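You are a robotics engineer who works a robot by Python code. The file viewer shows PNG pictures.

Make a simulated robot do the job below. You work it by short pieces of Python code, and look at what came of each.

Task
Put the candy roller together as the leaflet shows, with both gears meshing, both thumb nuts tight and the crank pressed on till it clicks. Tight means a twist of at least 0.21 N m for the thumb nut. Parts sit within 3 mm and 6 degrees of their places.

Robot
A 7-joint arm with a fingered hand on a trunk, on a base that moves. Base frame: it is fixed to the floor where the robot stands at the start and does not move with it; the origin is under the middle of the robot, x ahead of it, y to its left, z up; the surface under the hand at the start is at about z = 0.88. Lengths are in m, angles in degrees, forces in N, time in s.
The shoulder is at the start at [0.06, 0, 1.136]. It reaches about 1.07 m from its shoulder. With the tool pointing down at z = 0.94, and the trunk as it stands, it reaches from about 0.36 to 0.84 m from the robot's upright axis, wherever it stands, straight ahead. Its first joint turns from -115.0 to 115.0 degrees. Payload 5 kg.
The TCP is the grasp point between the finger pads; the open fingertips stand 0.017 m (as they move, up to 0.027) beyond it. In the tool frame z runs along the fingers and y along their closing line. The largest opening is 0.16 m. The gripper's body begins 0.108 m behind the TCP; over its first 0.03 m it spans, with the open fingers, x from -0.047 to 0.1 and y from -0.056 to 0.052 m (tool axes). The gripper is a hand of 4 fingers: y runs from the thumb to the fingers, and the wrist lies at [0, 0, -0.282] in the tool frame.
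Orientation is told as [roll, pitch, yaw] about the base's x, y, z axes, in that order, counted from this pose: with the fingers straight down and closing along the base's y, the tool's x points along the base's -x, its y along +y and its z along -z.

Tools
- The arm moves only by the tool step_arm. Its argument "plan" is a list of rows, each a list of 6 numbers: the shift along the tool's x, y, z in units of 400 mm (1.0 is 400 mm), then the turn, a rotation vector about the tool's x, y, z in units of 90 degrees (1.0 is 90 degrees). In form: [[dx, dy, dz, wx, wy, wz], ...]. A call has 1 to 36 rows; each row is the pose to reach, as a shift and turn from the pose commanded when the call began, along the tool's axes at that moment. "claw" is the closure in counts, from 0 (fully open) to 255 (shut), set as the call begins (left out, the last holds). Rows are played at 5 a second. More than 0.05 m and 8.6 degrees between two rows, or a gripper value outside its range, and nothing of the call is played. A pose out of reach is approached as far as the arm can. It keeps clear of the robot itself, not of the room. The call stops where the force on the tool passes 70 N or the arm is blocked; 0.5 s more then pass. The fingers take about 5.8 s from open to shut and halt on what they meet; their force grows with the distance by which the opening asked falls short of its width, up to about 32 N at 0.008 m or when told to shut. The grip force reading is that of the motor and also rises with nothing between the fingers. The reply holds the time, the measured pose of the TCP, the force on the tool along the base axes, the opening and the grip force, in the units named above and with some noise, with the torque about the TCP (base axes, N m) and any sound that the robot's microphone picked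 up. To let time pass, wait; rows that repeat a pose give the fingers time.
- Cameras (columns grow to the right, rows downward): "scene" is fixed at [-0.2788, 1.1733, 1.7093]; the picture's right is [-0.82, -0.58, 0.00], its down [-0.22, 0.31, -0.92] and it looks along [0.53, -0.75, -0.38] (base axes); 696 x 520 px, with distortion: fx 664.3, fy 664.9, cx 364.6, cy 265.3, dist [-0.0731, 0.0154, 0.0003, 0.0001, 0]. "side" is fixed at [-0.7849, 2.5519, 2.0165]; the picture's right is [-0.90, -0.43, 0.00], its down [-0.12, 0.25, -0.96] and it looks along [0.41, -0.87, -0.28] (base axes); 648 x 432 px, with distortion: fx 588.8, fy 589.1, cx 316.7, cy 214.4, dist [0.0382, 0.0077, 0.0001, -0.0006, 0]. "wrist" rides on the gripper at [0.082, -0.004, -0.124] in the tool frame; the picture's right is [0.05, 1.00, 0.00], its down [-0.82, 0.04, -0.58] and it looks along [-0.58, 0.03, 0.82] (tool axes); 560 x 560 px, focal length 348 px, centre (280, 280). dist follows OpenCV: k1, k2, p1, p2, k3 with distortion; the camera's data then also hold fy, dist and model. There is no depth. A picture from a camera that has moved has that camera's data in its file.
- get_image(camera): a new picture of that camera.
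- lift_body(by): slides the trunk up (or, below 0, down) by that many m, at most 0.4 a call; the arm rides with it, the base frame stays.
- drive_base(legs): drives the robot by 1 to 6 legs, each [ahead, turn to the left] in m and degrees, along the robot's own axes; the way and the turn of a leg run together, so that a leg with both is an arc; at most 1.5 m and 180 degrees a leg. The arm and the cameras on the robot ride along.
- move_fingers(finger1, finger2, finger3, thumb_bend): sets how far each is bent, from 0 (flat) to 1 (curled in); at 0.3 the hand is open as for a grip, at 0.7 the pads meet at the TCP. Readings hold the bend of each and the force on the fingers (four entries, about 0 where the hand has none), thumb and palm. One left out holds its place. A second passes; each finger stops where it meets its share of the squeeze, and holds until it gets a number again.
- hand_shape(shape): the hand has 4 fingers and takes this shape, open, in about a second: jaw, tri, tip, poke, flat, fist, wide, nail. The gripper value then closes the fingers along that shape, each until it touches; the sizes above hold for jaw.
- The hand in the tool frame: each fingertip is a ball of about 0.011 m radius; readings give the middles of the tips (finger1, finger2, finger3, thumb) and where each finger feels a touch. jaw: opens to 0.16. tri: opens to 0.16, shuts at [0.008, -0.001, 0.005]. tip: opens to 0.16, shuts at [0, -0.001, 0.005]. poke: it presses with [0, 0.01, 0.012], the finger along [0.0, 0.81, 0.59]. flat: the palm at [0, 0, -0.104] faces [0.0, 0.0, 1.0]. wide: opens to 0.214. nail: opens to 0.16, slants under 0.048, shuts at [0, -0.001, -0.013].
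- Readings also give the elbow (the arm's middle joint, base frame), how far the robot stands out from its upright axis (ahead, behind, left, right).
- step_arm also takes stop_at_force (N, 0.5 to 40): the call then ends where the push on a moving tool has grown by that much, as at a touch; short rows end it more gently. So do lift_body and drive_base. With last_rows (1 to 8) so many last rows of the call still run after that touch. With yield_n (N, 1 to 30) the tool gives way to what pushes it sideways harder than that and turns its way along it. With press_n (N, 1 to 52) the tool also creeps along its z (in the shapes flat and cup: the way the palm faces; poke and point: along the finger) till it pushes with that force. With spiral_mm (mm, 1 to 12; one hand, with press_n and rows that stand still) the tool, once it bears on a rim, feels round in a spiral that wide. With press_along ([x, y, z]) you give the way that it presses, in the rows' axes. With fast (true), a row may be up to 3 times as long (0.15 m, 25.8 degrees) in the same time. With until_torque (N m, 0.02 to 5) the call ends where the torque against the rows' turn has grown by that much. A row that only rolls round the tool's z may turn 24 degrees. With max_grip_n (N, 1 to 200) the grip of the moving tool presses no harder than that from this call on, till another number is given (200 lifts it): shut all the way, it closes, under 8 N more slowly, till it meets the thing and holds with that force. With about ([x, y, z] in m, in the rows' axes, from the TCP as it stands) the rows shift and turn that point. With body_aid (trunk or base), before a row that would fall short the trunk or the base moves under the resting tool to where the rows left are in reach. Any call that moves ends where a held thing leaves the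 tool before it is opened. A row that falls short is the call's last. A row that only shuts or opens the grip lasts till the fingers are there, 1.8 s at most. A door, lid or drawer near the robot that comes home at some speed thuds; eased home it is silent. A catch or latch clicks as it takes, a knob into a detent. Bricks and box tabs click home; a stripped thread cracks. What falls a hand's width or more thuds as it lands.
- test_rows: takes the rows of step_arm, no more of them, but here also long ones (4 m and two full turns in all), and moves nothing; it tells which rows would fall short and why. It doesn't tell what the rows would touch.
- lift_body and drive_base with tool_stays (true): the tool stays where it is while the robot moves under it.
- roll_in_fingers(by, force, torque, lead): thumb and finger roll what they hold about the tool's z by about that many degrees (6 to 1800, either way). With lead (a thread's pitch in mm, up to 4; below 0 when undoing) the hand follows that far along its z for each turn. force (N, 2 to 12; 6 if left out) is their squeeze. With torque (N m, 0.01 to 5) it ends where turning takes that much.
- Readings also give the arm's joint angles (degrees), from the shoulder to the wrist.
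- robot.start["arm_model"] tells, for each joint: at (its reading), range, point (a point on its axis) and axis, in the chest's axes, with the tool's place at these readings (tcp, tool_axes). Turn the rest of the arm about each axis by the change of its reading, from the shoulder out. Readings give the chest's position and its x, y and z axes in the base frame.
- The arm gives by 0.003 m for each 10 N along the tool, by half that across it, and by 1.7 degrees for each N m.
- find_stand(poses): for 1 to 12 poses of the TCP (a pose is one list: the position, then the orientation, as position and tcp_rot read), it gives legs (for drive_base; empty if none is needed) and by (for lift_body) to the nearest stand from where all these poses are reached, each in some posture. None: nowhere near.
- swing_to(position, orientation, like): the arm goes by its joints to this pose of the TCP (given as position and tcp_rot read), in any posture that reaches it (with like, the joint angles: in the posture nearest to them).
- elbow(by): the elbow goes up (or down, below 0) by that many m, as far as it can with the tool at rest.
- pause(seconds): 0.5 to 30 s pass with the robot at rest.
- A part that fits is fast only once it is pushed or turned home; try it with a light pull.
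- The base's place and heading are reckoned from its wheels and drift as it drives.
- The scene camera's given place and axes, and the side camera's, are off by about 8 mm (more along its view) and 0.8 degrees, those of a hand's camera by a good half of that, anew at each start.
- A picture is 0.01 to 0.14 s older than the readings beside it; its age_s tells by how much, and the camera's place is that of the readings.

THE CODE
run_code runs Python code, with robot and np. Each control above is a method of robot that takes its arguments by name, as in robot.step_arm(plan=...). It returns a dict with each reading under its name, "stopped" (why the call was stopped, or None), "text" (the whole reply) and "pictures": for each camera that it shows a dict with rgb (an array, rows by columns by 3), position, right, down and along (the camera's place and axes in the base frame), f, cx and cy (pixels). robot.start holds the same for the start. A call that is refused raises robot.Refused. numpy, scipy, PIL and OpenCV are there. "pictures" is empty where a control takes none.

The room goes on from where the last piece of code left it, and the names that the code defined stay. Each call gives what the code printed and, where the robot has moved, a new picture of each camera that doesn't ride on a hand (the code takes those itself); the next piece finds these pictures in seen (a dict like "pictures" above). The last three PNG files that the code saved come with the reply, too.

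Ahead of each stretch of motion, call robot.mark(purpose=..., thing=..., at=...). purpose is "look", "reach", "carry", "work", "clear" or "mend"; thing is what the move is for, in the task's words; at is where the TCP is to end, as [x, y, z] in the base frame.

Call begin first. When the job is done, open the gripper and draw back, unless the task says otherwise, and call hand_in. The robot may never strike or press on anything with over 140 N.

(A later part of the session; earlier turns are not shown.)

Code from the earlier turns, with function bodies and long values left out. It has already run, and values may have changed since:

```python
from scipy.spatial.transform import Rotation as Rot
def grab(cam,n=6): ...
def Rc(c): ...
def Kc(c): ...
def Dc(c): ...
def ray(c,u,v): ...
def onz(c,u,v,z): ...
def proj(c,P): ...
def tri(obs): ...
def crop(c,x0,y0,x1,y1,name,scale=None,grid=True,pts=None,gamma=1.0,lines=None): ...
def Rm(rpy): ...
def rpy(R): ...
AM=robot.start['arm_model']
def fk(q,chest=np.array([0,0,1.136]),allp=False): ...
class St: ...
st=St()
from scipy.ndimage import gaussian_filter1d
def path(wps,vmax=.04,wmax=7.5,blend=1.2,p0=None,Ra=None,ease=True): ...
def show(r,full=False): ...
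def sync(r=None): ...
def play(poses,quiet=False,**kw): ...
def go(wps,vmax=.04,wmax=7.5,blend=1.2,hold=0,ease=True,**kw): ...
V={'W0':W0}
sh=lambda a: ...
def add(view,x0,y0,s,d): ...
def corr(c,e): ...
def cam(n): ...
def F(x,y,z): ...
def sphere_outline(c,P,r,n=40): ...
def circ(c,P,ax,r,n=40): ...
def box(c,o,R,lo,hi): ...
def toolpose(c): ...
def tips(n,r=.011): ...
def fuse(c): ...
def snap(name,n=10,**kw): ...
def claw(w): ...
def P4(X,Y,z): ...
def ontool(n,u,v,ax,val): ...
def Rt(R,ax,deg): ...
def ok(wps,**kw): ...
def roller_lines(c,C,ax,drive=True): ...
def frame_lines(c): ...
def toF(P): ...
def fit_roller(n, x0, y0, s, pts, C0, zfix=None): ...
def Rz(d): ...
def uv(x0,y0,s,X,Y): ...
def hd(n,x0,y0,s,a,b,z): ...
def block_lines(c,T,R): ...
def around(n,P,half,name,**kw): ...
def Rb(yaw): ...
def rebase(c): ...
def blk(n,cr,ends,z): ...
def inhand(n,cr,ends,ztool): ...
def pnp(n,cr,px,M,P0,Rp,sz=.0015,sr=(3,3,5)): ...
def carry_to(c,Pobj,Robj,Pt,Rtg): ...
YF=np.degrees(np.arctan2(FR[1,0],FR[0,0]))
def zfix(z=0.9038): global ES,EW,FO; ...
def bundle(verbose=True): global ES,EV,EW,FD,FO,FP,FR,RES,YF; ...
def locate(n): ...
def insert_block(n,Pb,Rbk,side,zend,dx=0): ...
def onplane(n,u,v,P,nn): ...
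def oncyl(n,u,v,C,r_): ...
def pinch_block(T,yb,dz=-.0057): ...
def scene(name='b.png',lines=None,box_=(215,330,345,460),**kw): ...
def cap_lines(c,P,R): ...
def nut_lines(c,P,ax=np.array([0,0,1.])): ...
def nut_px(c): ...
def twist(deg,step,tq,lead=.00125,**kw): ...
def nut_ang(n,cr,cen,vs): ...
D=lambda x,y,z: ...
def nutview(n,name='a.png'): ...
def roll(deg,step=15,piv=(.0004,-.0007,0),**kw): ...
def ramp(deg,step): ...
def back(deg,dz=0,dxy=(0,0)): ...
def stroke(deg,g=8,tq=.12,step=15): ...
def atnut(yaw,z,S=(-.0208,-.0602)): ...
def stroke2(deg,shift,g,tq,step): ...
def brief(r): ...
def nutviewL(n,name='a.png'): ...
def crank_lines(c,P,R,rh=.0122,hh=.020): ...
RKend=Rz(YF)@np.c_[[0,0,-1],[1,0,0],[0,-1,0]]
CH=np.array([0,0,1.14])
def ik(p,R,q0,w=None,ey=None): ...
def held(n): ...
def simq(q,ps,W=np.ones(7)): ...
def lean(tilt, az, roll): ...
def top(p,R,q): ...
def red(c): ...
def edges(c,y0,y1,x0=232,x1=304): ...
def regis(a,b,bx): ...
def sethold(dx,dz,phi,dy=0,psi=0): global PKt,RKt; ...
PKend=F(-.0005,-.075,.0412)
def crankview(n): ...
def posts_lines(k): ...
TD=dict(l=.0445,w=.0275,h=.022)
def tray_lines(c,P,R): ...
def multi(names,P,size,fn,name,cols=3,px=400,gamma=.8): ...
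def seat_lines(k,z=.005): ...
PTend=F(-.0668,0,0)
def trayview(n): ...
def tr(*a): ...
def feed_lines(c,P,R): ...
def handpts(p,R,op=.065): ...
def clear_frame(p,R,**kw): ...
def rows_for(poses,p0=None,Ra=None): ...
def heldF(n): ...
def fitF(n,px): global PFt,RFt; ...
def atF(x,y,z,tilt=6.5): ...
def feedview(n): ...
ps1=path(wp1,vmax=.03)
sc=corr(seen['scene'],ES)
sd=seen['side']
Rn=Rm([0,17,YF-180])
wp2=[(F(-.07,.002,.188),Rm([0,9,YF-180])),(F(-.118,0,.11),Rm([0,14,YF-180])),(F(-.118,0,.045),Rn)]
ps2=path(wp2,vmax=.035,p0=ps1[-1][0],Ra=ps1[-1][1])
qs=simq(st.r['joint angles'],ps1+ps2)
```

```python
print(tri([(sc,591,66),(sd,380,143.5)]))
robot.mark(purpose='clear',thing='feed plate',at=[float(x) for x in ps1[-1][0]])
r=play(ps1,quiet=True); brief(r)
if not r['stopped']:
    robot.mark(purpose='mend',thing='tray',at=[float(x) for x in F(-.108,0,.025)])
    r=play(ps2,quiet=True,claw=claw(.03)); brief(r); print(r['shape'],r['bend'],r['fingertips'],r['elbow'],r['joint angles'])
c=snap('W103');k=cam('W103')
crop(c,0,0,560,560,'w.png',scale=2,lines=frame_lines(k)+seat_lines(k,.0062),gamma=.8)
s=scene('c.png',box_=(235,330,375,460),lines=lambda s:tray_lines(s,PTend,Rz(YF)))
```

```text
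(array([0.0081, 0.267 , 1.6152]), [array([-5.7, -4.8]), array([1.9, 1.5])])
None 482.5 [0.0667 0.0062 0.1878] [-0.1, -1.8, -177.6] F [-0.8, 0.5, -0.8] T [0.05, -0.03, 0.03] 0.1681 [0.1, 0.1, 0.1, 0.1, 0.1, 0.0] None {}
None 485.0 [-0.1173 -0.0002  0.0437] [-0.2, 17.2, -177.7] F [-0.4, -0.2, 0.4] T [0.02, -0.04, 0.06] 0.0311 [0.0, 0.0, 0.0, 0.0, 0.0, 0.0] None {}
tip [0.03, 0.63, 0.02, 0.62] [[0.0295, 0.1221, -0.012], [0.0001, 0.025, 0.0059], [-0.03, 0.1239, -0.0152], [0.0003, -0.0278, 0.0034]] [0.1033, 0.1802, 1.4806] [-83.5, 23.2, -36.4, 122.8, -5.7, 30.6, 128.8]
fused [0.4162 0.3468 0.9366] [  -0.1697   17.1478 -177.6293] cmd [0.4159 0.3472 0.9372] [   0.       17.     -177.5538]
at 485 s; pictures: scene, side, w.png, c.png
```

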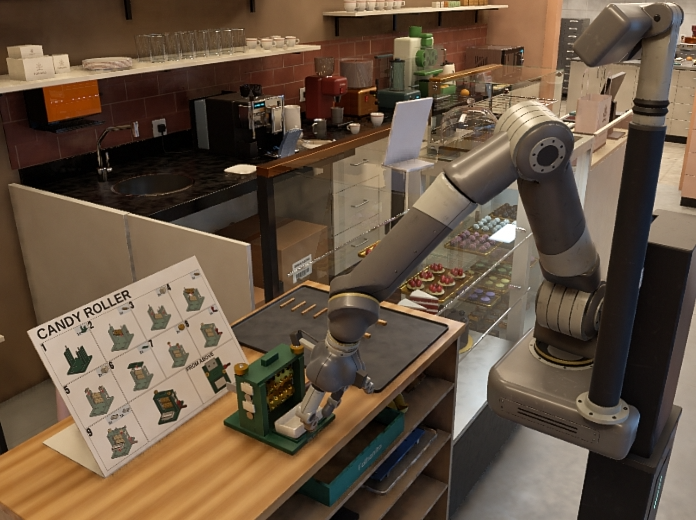

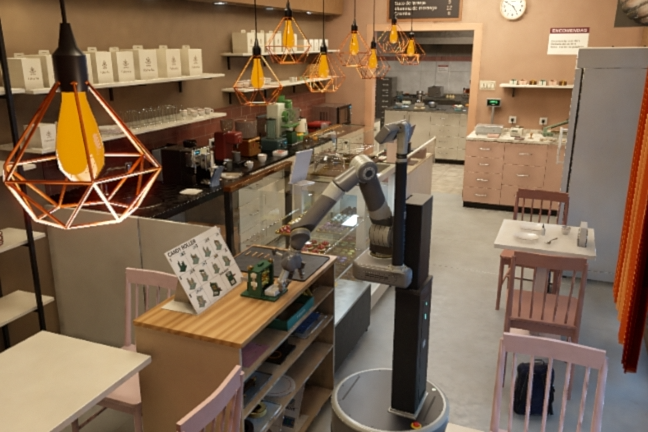

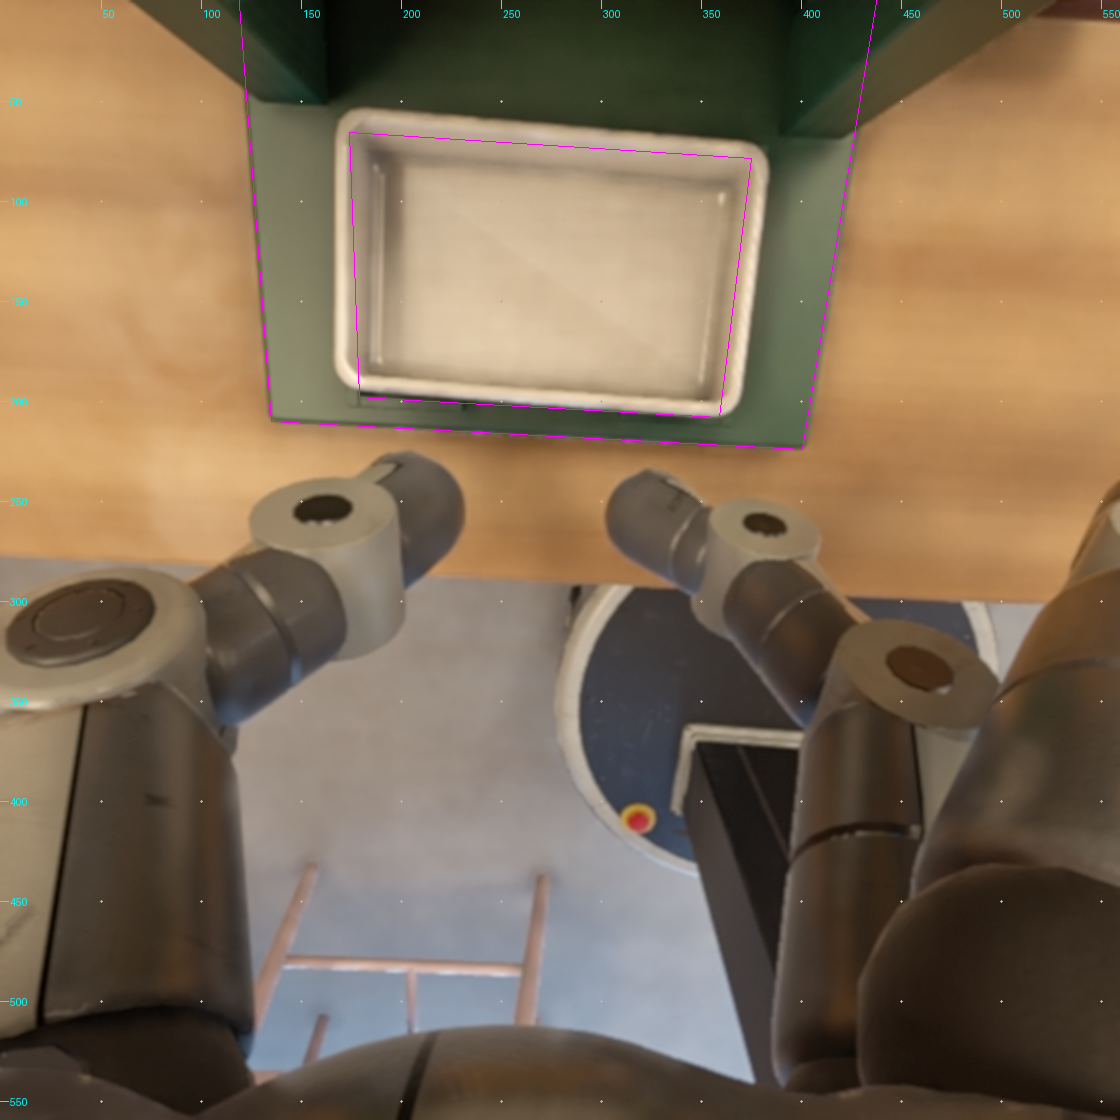

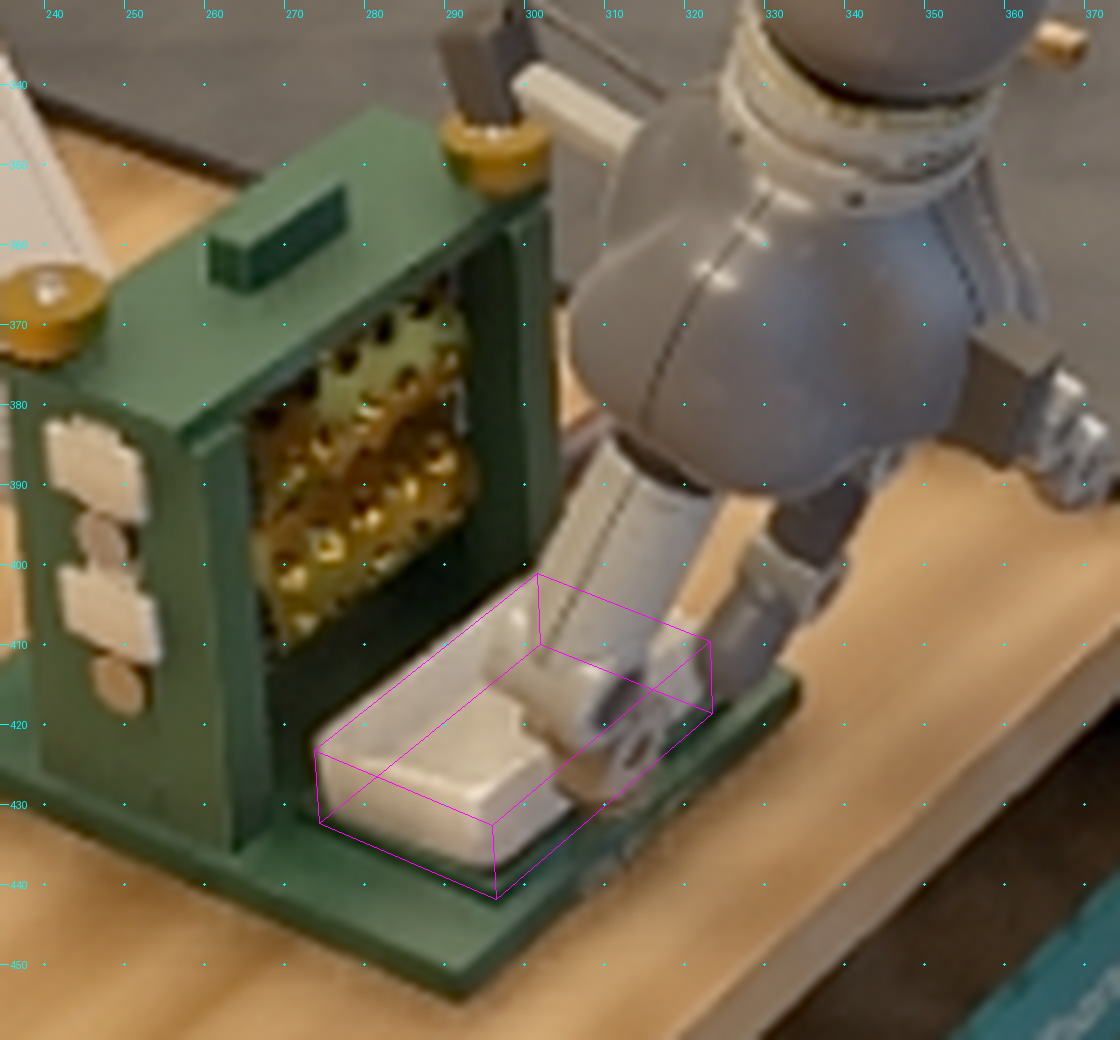

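```python
crop(c,150,40,400,230,'a.png',scale=5,gamma=.7)
crop(c,160,175,260,220,'b.png',scale=12,gamma=.55)
crop(c,290,180,390,225,'c.png',scale=12,gamma=.55)
from scipy.ndimage import map_coordinates
from scipy.optimize import least_squares
def edgepts(c,a,b,n=14,w=6):
    g=c['rgb'].astype(float)[...,0];a=np.array(a,float);b=np.array(b,float);d=(b-a)/np.linalg.norm(b-a);nr=np.array([d[1],-d[0]]);out=[]
    for t in np.linspace(0,1,n):
        s=np.arange(-w,w,.1);P=a+t*(b-a)+s[:,None]*nr;v=map_coordinates(g,[P[:,1],P[:,0]],order=3);dv=gaussian_filter1d(np.gradient(v),4);out.append(P[np.argmin(dv)])
    return np.array(out)
def fittray(n,P0,tilt,free=False):
    c=V[n];k=cam(n)
    def corners(x):
        R=Rz(YF)@Rot.from_rotvec(x[3:6],degrees=True).as_matrix();w,l=(x[6],x[7]) if free else (TD['w'],TD['l'])
        return proj(k,[F(*x[:3])+R@np.array([sx*w,sy*l,TD['h']]) for sx,sy in[(1,1),(1,-1),(-1,-1),(-1,1)]])
    x=np.r_[P0,0,tilt,0,TD['w'],TD['l']][:8 if free else 6];C=corners(x)
    E=[edgepts(c,C[i]*.85+C[(i+1)%4]*.15,C[i]*.15+C[(i+1)%4]*.85) for i in range(4)]
    def res(x):
        C=corners(x);o=[]
        for i in range(4):
            d=C[(i+1)%4]-C[i];d/=np.linalg.norm(d);o+=list((E[i]-C[i])@np.array([d[1],-d[0]]))
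        if free:o.append((x[2]-x[6]*np.sin(np.radians(abs(x[4]))))*1e4)
        return o
    s=least_squares(res,x,x_scale=np.r_[.001,.001,.001,1,1,1,.001,.001][:len(x)],loss='soft_l1',f_scale=.2);print('tray',s.x,'rms',np.std(s.fun));return s.x
fittray('W103',(-.069,0,.0033),7);fittray('W103',(-.069,0,.0033),7,True)
k=cam('W103');print(toF(np.array(k['position'])))
```

```text
tray [-0.0671 -0.0008  0.0053 -2.7538  5.2007 -1.0933] rms 0.23484010234366615
tray [-0.0672 -0.0007  0.003  -2.5995  6.1503 -1.0271  0.0281  0.0453] rms 0.19528051902943516
[-0.0766 -0.0023  0.1868]
at 485 s; pictures: a.png, b.png, c.png
```

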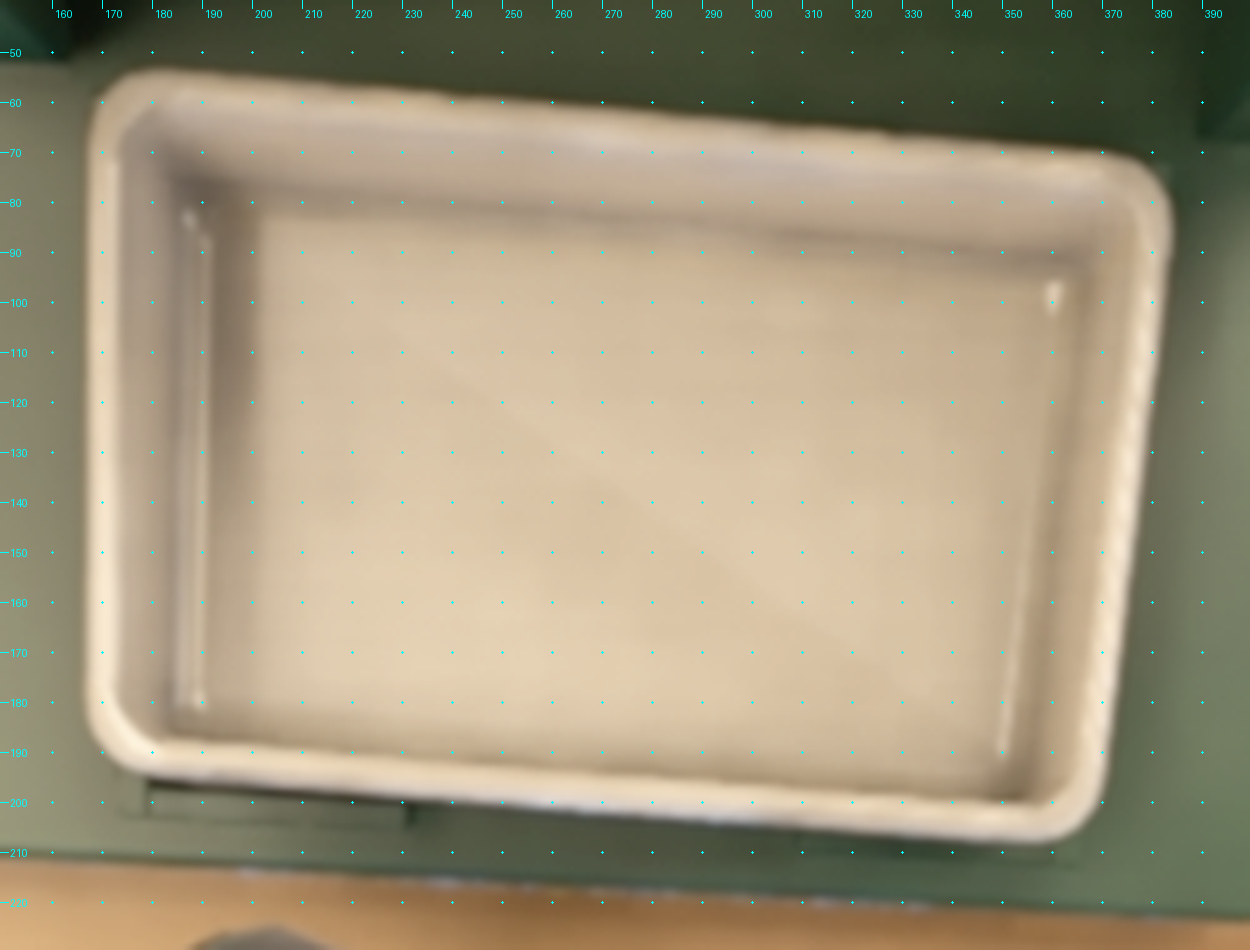

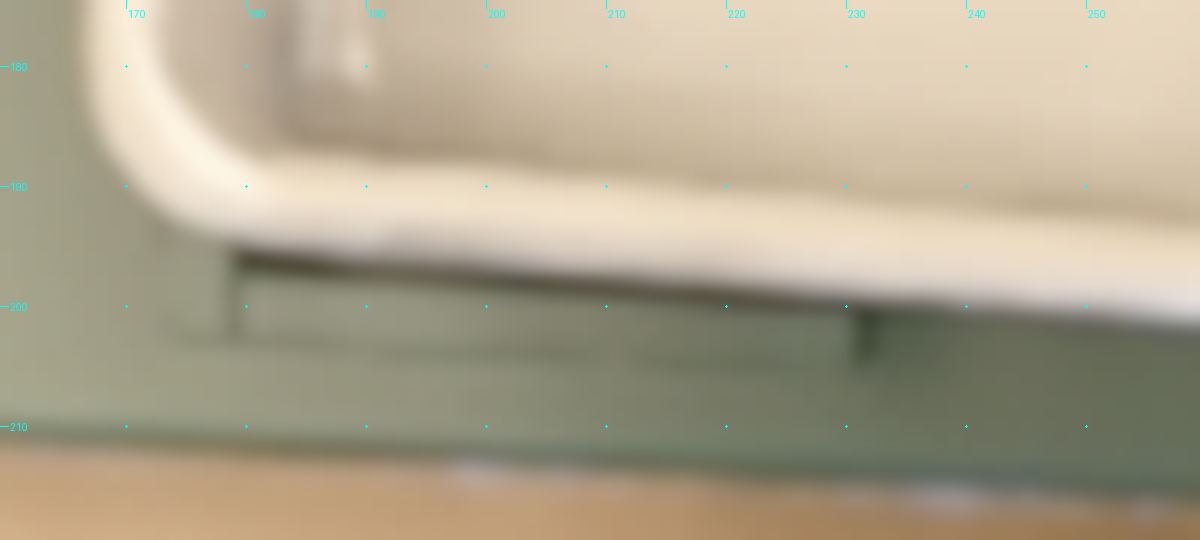

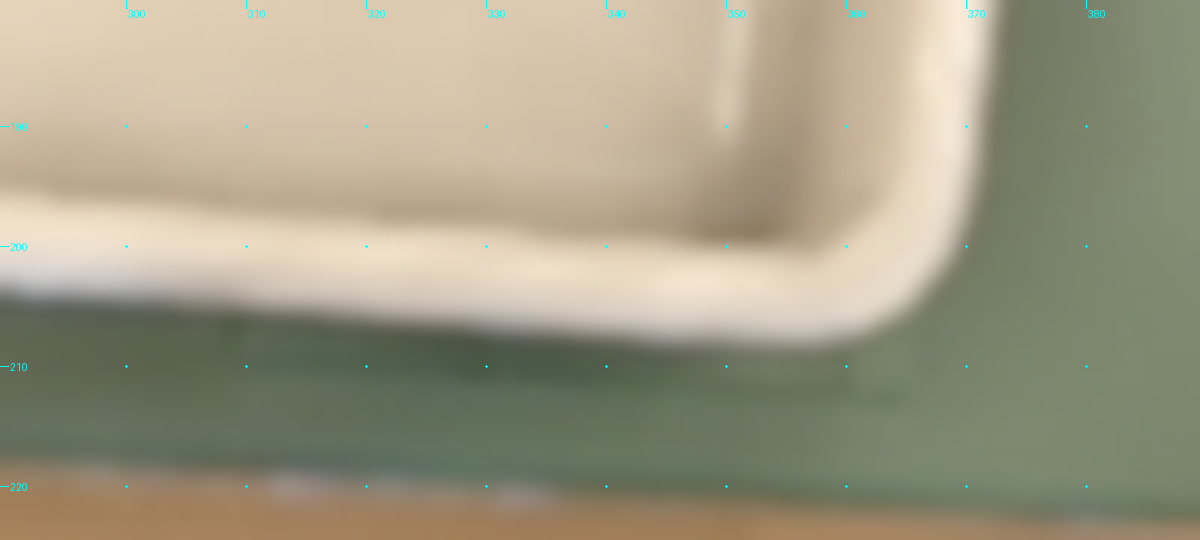

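```python
rebase(V['W103'])
Rn2=Rm([0,18,YF-180+1.8])
def tipat(x,y,z,R=Rn2): return F(x,y,z)-R@np.array([0,.025,.0059])
wa=[(tipat(-.1115,-.031,.0195),Rn2),(tipat(-.108,-.031,.019),Rn2)]
ps=path(wa,vmax=.008,ease=False)+[(tipat(-.108+d,-.031+d*.25,.019),Rn2) for d in (.0015,.0028,.0038,.0046)]
print([toF(p) for p,R in ps]); print(toF(ps[-1][0]+Rn2@np.array([.1,0,-.108])),clear_frame(*ps[-1],op=.025))
robot.mark(purpose='mend',thing='tray',at=[float(x) for x in ps[-1][0]])
r=play(ps,quiet=True,stop_at_force=2.5); brief(r)
c=snap('W104');k=cam('W104')
crop(c,120,20,440,300,'a.png',scale=4,gamma=.65,lines=seat_lines(k,.0062))
fittray('W104',(-.066,0,.002),3);fittray('W104',(-.066,0,.002),3,True)
s=scene('c.png',box_=(255,380,345,460),lines=lambda s:tray_lines(s,PTend,Rz(YF)))
```

```text
[array([-0.1163, -0.0026,  0.0368]), array([-0.1145, -0.0047,  0.0297]), array([-0.1106, -0.0061,  0.0246]), array([-0.1091, -0.0057,  0.0246]), array([-0.1078, -0.0054,  0.0246]), array([-0.1068, -0.0051,  0.0246]), array([-0.106 , -0.0049,  0.0246])]
[-0.0443 -0.003   0.1582] 0.05160654740552084
None 486.9 [-0.1076 -0.004   0.0238] [-0.1, 18.0, -176.0] F [-1.7, -1.0, 1.5] T [-0.06, 0.04, -0.02] 0.0312 [0.1, 1.9, 0.0, 0.0, 0.2, 0.0] [None, [0.0027, 0.0244, 0.0168], None, None] {}
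fused [0.4266 0.3435 0.917 ] [  -0.0772   18.0988 -176.0356] cmd [0.4281 0.3428 0.9169] [   0.       18.     -175.7538]
tray [-0.0659  0.0003  0.0013 -0.9306 -0.0576 -0.0242] rms 0.4587500579924771
tray [-0.066   0.0003  0.0001 -0.8924 -0.123  -0.0882  0.0281  0.0451] rms 0.3840390314390929
at 487 s; pictures: scene, side, w.png, a.png, c.png
```

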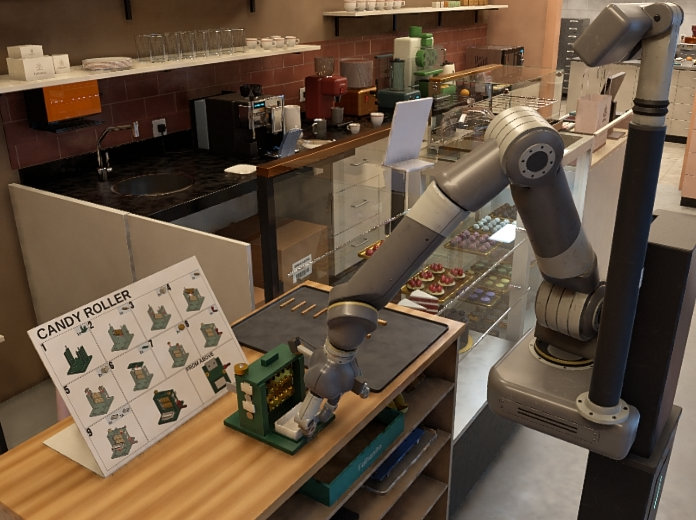

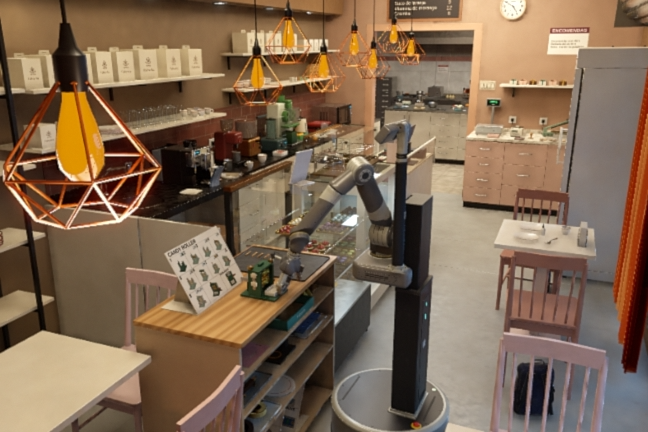

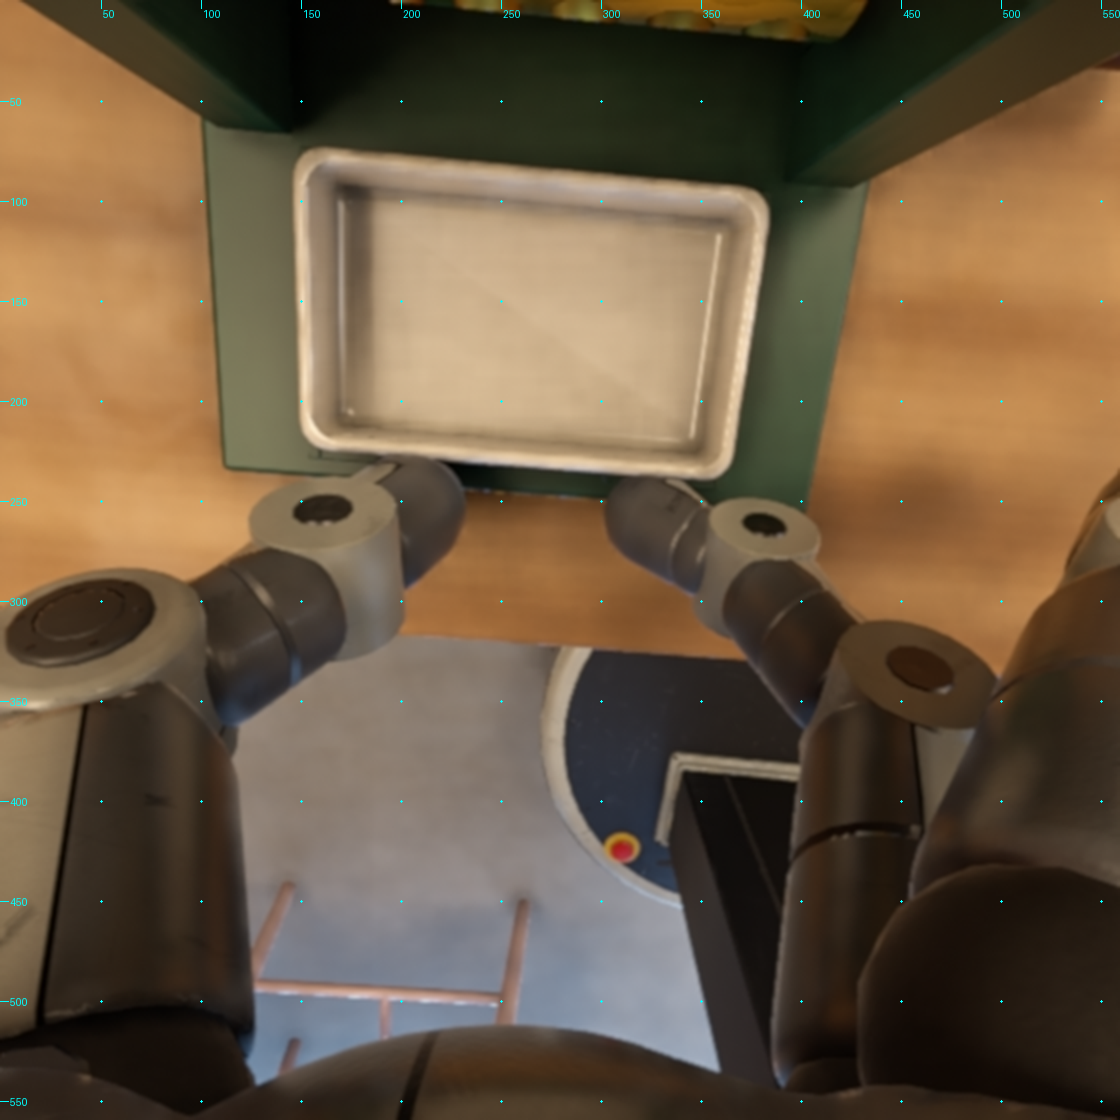

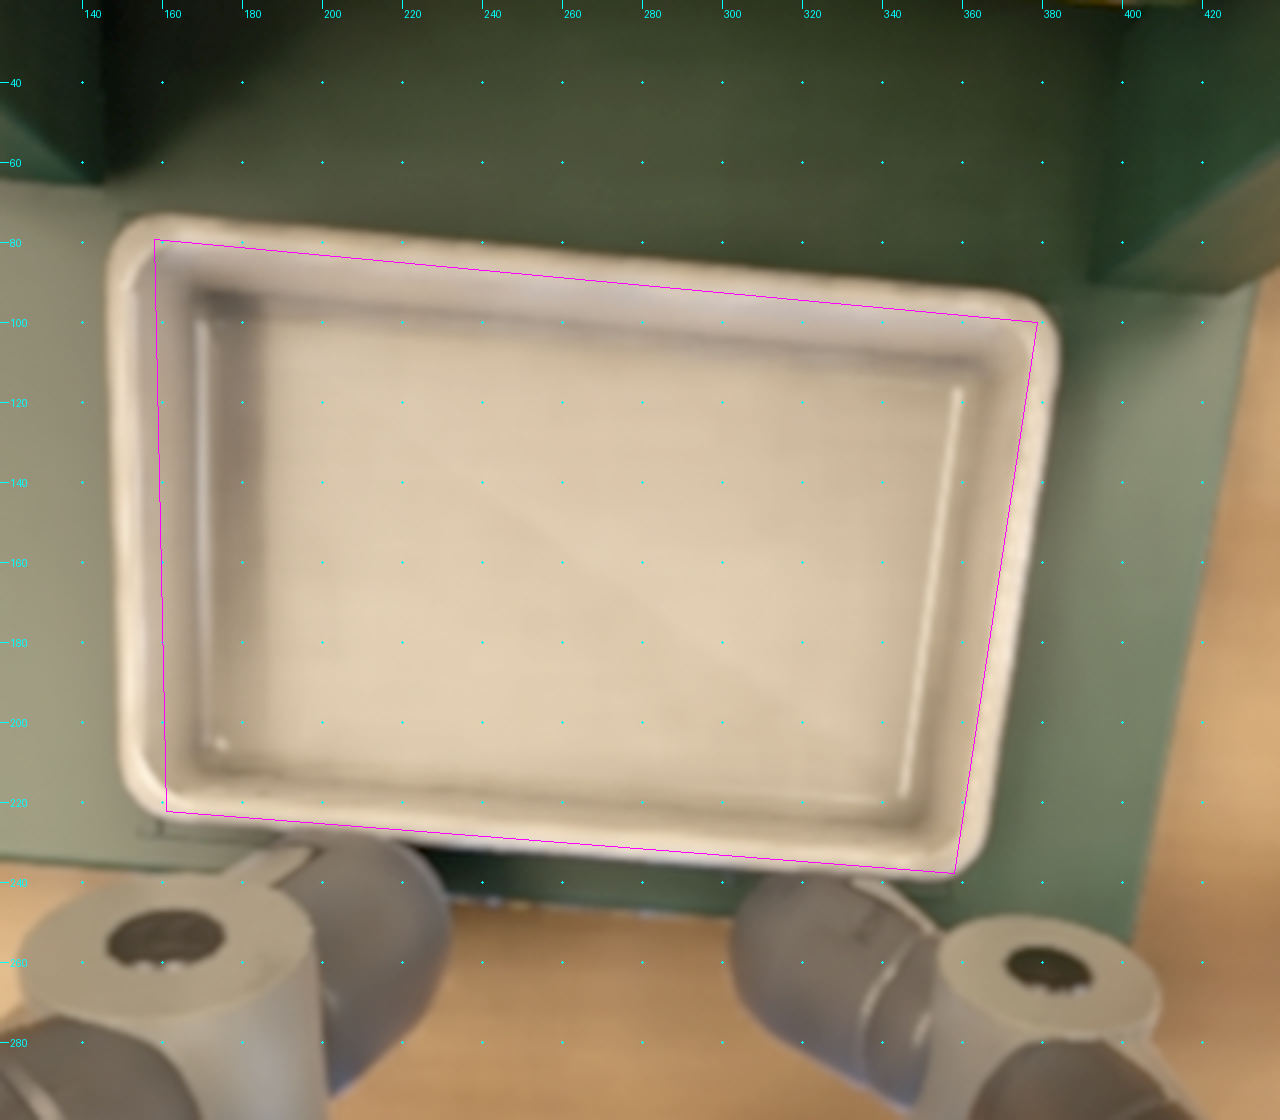

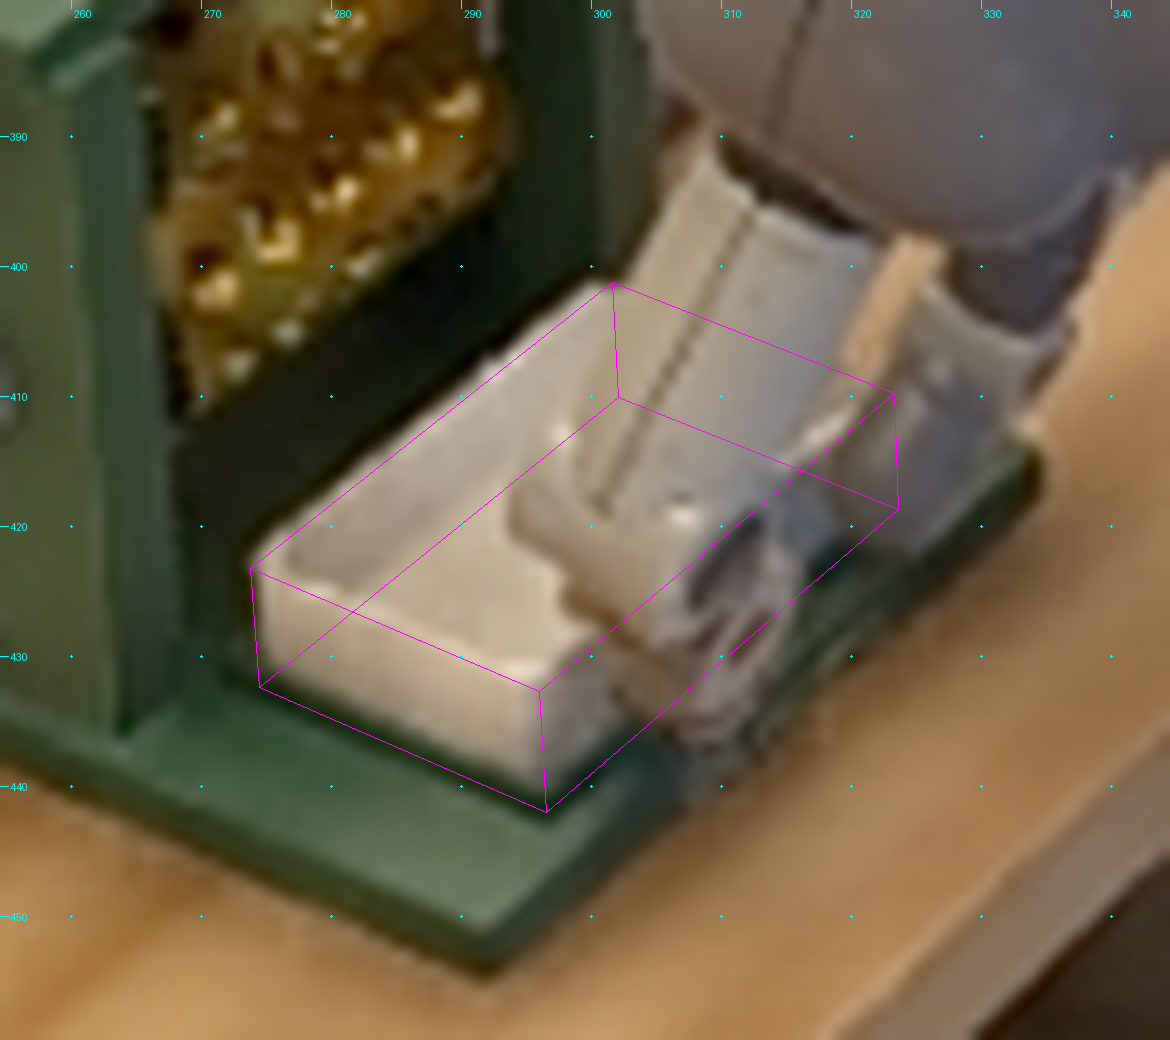

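```python
rebase(V['W104'])
Re=Rm([0,14,YF-180])
wp=[(F(-.116,-.004,.030),st.R),(F(-.122,-.01,.075),st.R),(F(-.112,-.06,.17),Rm([0,15,YF-180])),(F(-.05,-.19,.235),Re)]
ps=[(F(-.111,-.004,.0255),st.R)]+path(wp,vmax=.028,p0=F(-.111,-.004,.0255),Ra=st.R)
qs=simq(st.r['joint angles'],ps)
E=np.array([fk(q,CH,True)[2][3] for q in qs]);cl=min(clear_frame(p,R,op=.093) for p,R in ps)
print(np.round(qs[-1]),np.round(E[[0,5,9,-1]],2),cl,np.round(np.max(np.abs(qs),0)))
t=robot.test_rows(plan=rows_for(ps))['text'];print(t[:80])
dh=min(np.linalg.norm(e-np.array([0.008,np.clip(e[1],.15,.32),1.615])) for e in E);print('elbow-head',dh)
if t.startswith('every row') and cl>.02 and dh>.11:
    robot.mark(purpose='clear',thing='candy roller',at=[float(x) for x in ps[-1][0]])
    r=play(ps,quiet=True,claw=0); brief(r); print(r['elbow'],r['joint angles'])
    c=snap('W105');k=cam('W105')
    s=scene('c.png',box_=(210,330,350,465))
```

```text
[-81.  -4. -55. 117. -28.  62. 102.] [[ 0.11  0.19  1.48]
 [ 0.09  0.09  1.52]
 [ 0.09  0.02  1.53]
 [ 0.09 -0.01  1.53]] 0.05630271078807551 [ 89.  25.  55. 124.  28.  62. 129.]
every row is in reach
fingertips at the last pose, as now bent (base frame): [[0
elbow-head 0.13793792669866384
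None 490.1 [-0.0473 -0.1903  0.2344] [0.2, 14.0, -177.0] F [0.1, 1.2, -0.3] T [0.01, 0.0, -0.02] 0.1587 [0.0, 0.0, 0.0, 0.0, 0.1, 0.1] None {}
[0.0899, -0.0089, 1.5271] [-76.7, -3.6, -51.7, 116.7, -27.0, 61.9, 100.4]
fused [0.4946 0.1602 1.1271] [   0.2481   14.0519 -177.0003] cmd [0.4919 0.1603 1.1272] [   0.       14.     -177.5538]
at 490 s; pictures: scene, side, w.png, c.png
```

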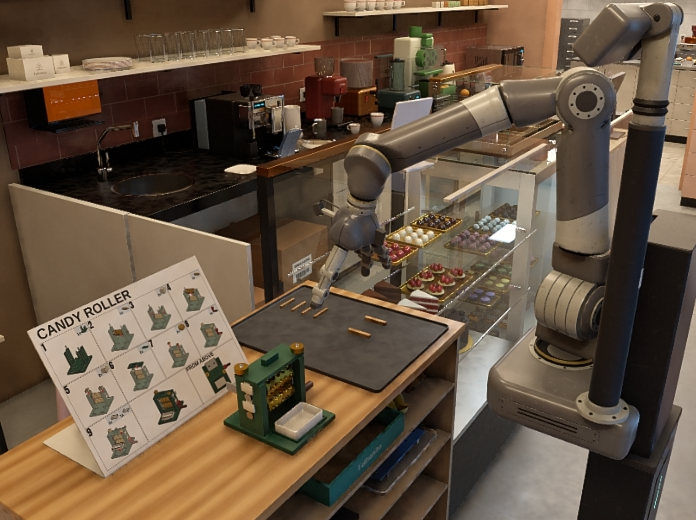

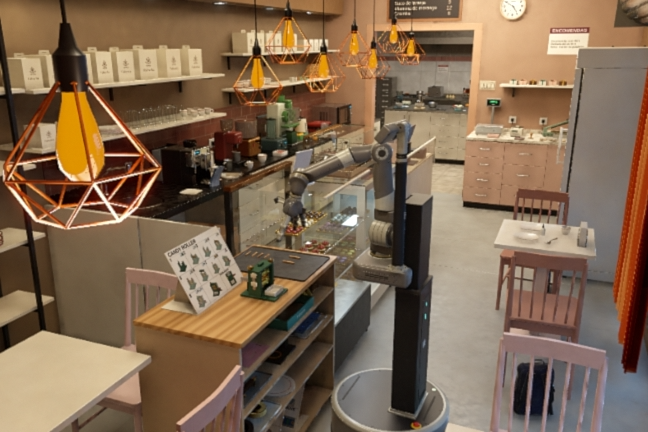

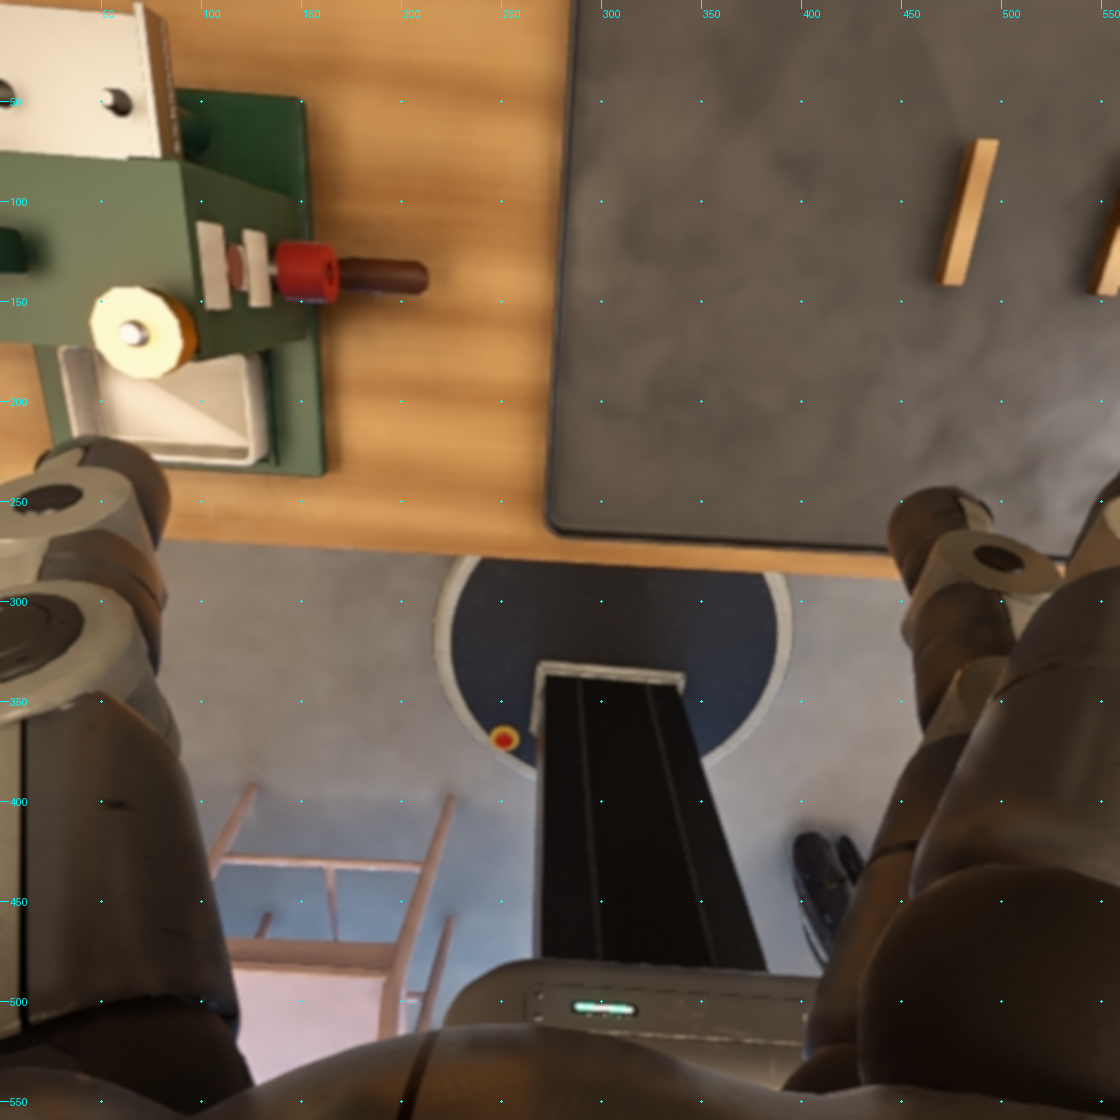

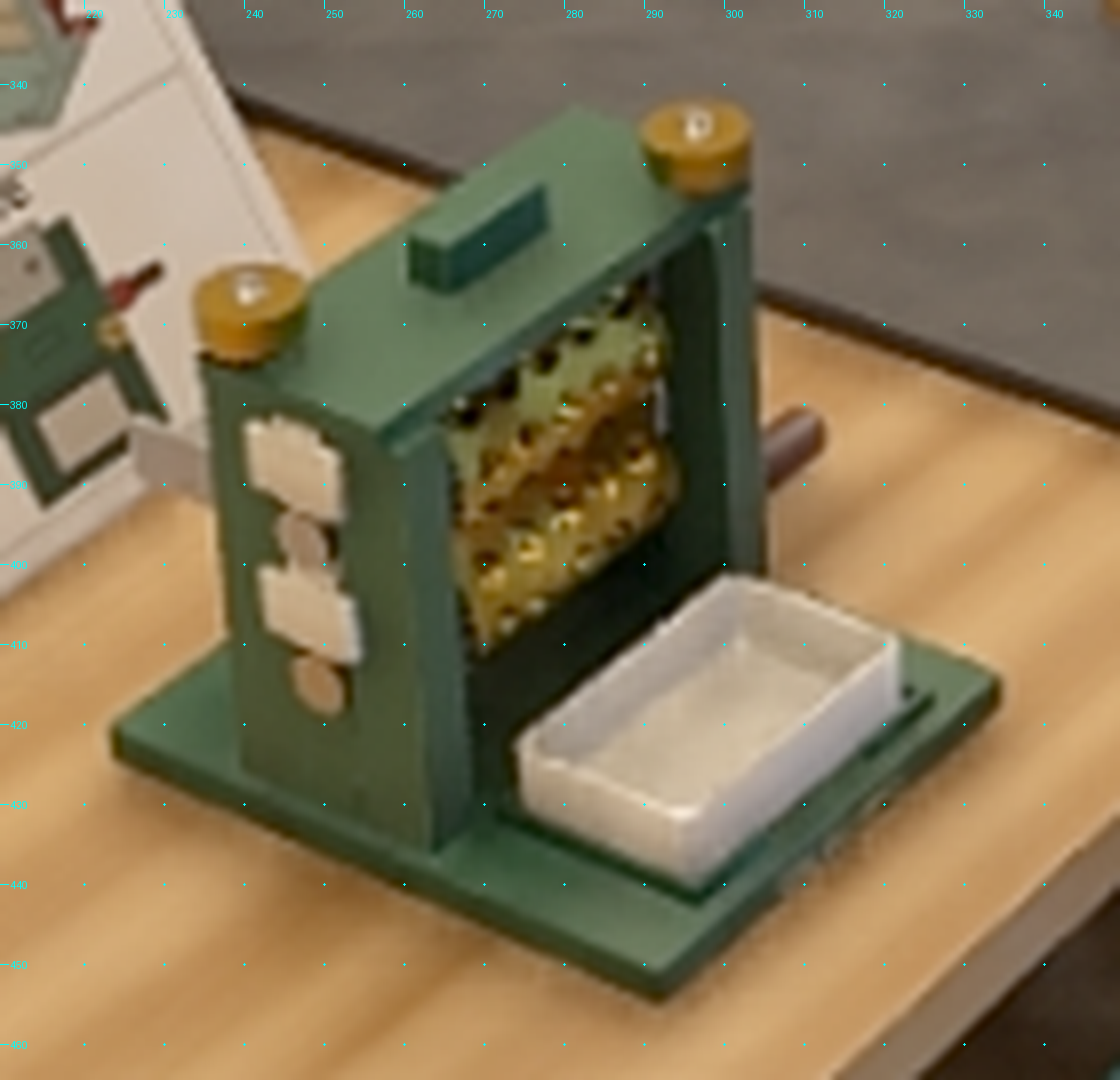

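```python
c=snap('W106');k=cam('W106')
crop(c,0,0,240,250,'a.png',scale=5,lines=crank_lines(k,PKend,RKend,hh=.019)+tray_lines(k,F(-.066,0,0),Rz(YF))+frame_lines(k)[-1:],gamma=.8)
from PIL import Image
s0=robot.start['pictures']['scene']['rgb'];s1=grab('scene',5)['rgb']
im=np.vstack([np.asarray(s0)[245:485,15:475],np.clip(np.asarray(s1),0,255)[245:485,15:475]]).astype(np.uint8)
Image.fromarray(im).resize((1380,1440),Image.LANCZOS).save('b.png')
crop(c,85,95,225,175,'c.png',scale=9,gamma=.75)
print(toF(PKend),list(V.keys())[:20])
```

```text
fused [0.4946 0.1602 1.1271] [   0.2481   14.0519 -177.0003] cmd [0.4919 0.1603 1.1272] [   0.       14.     -177.5538]
[-0.0005 -0.075   0.0412] ['W0', 'W1', 'W2', 'W3', 'S0', 'W4', 'W6', 'W5', 'W7', 'W8', 'W9', 'W10', 'W11', 'W12', 'W13', 'W14', 'W15', 'W16', 'W17', 'W18']
at 490 s; pictures: a.png, b.png, c.png
```

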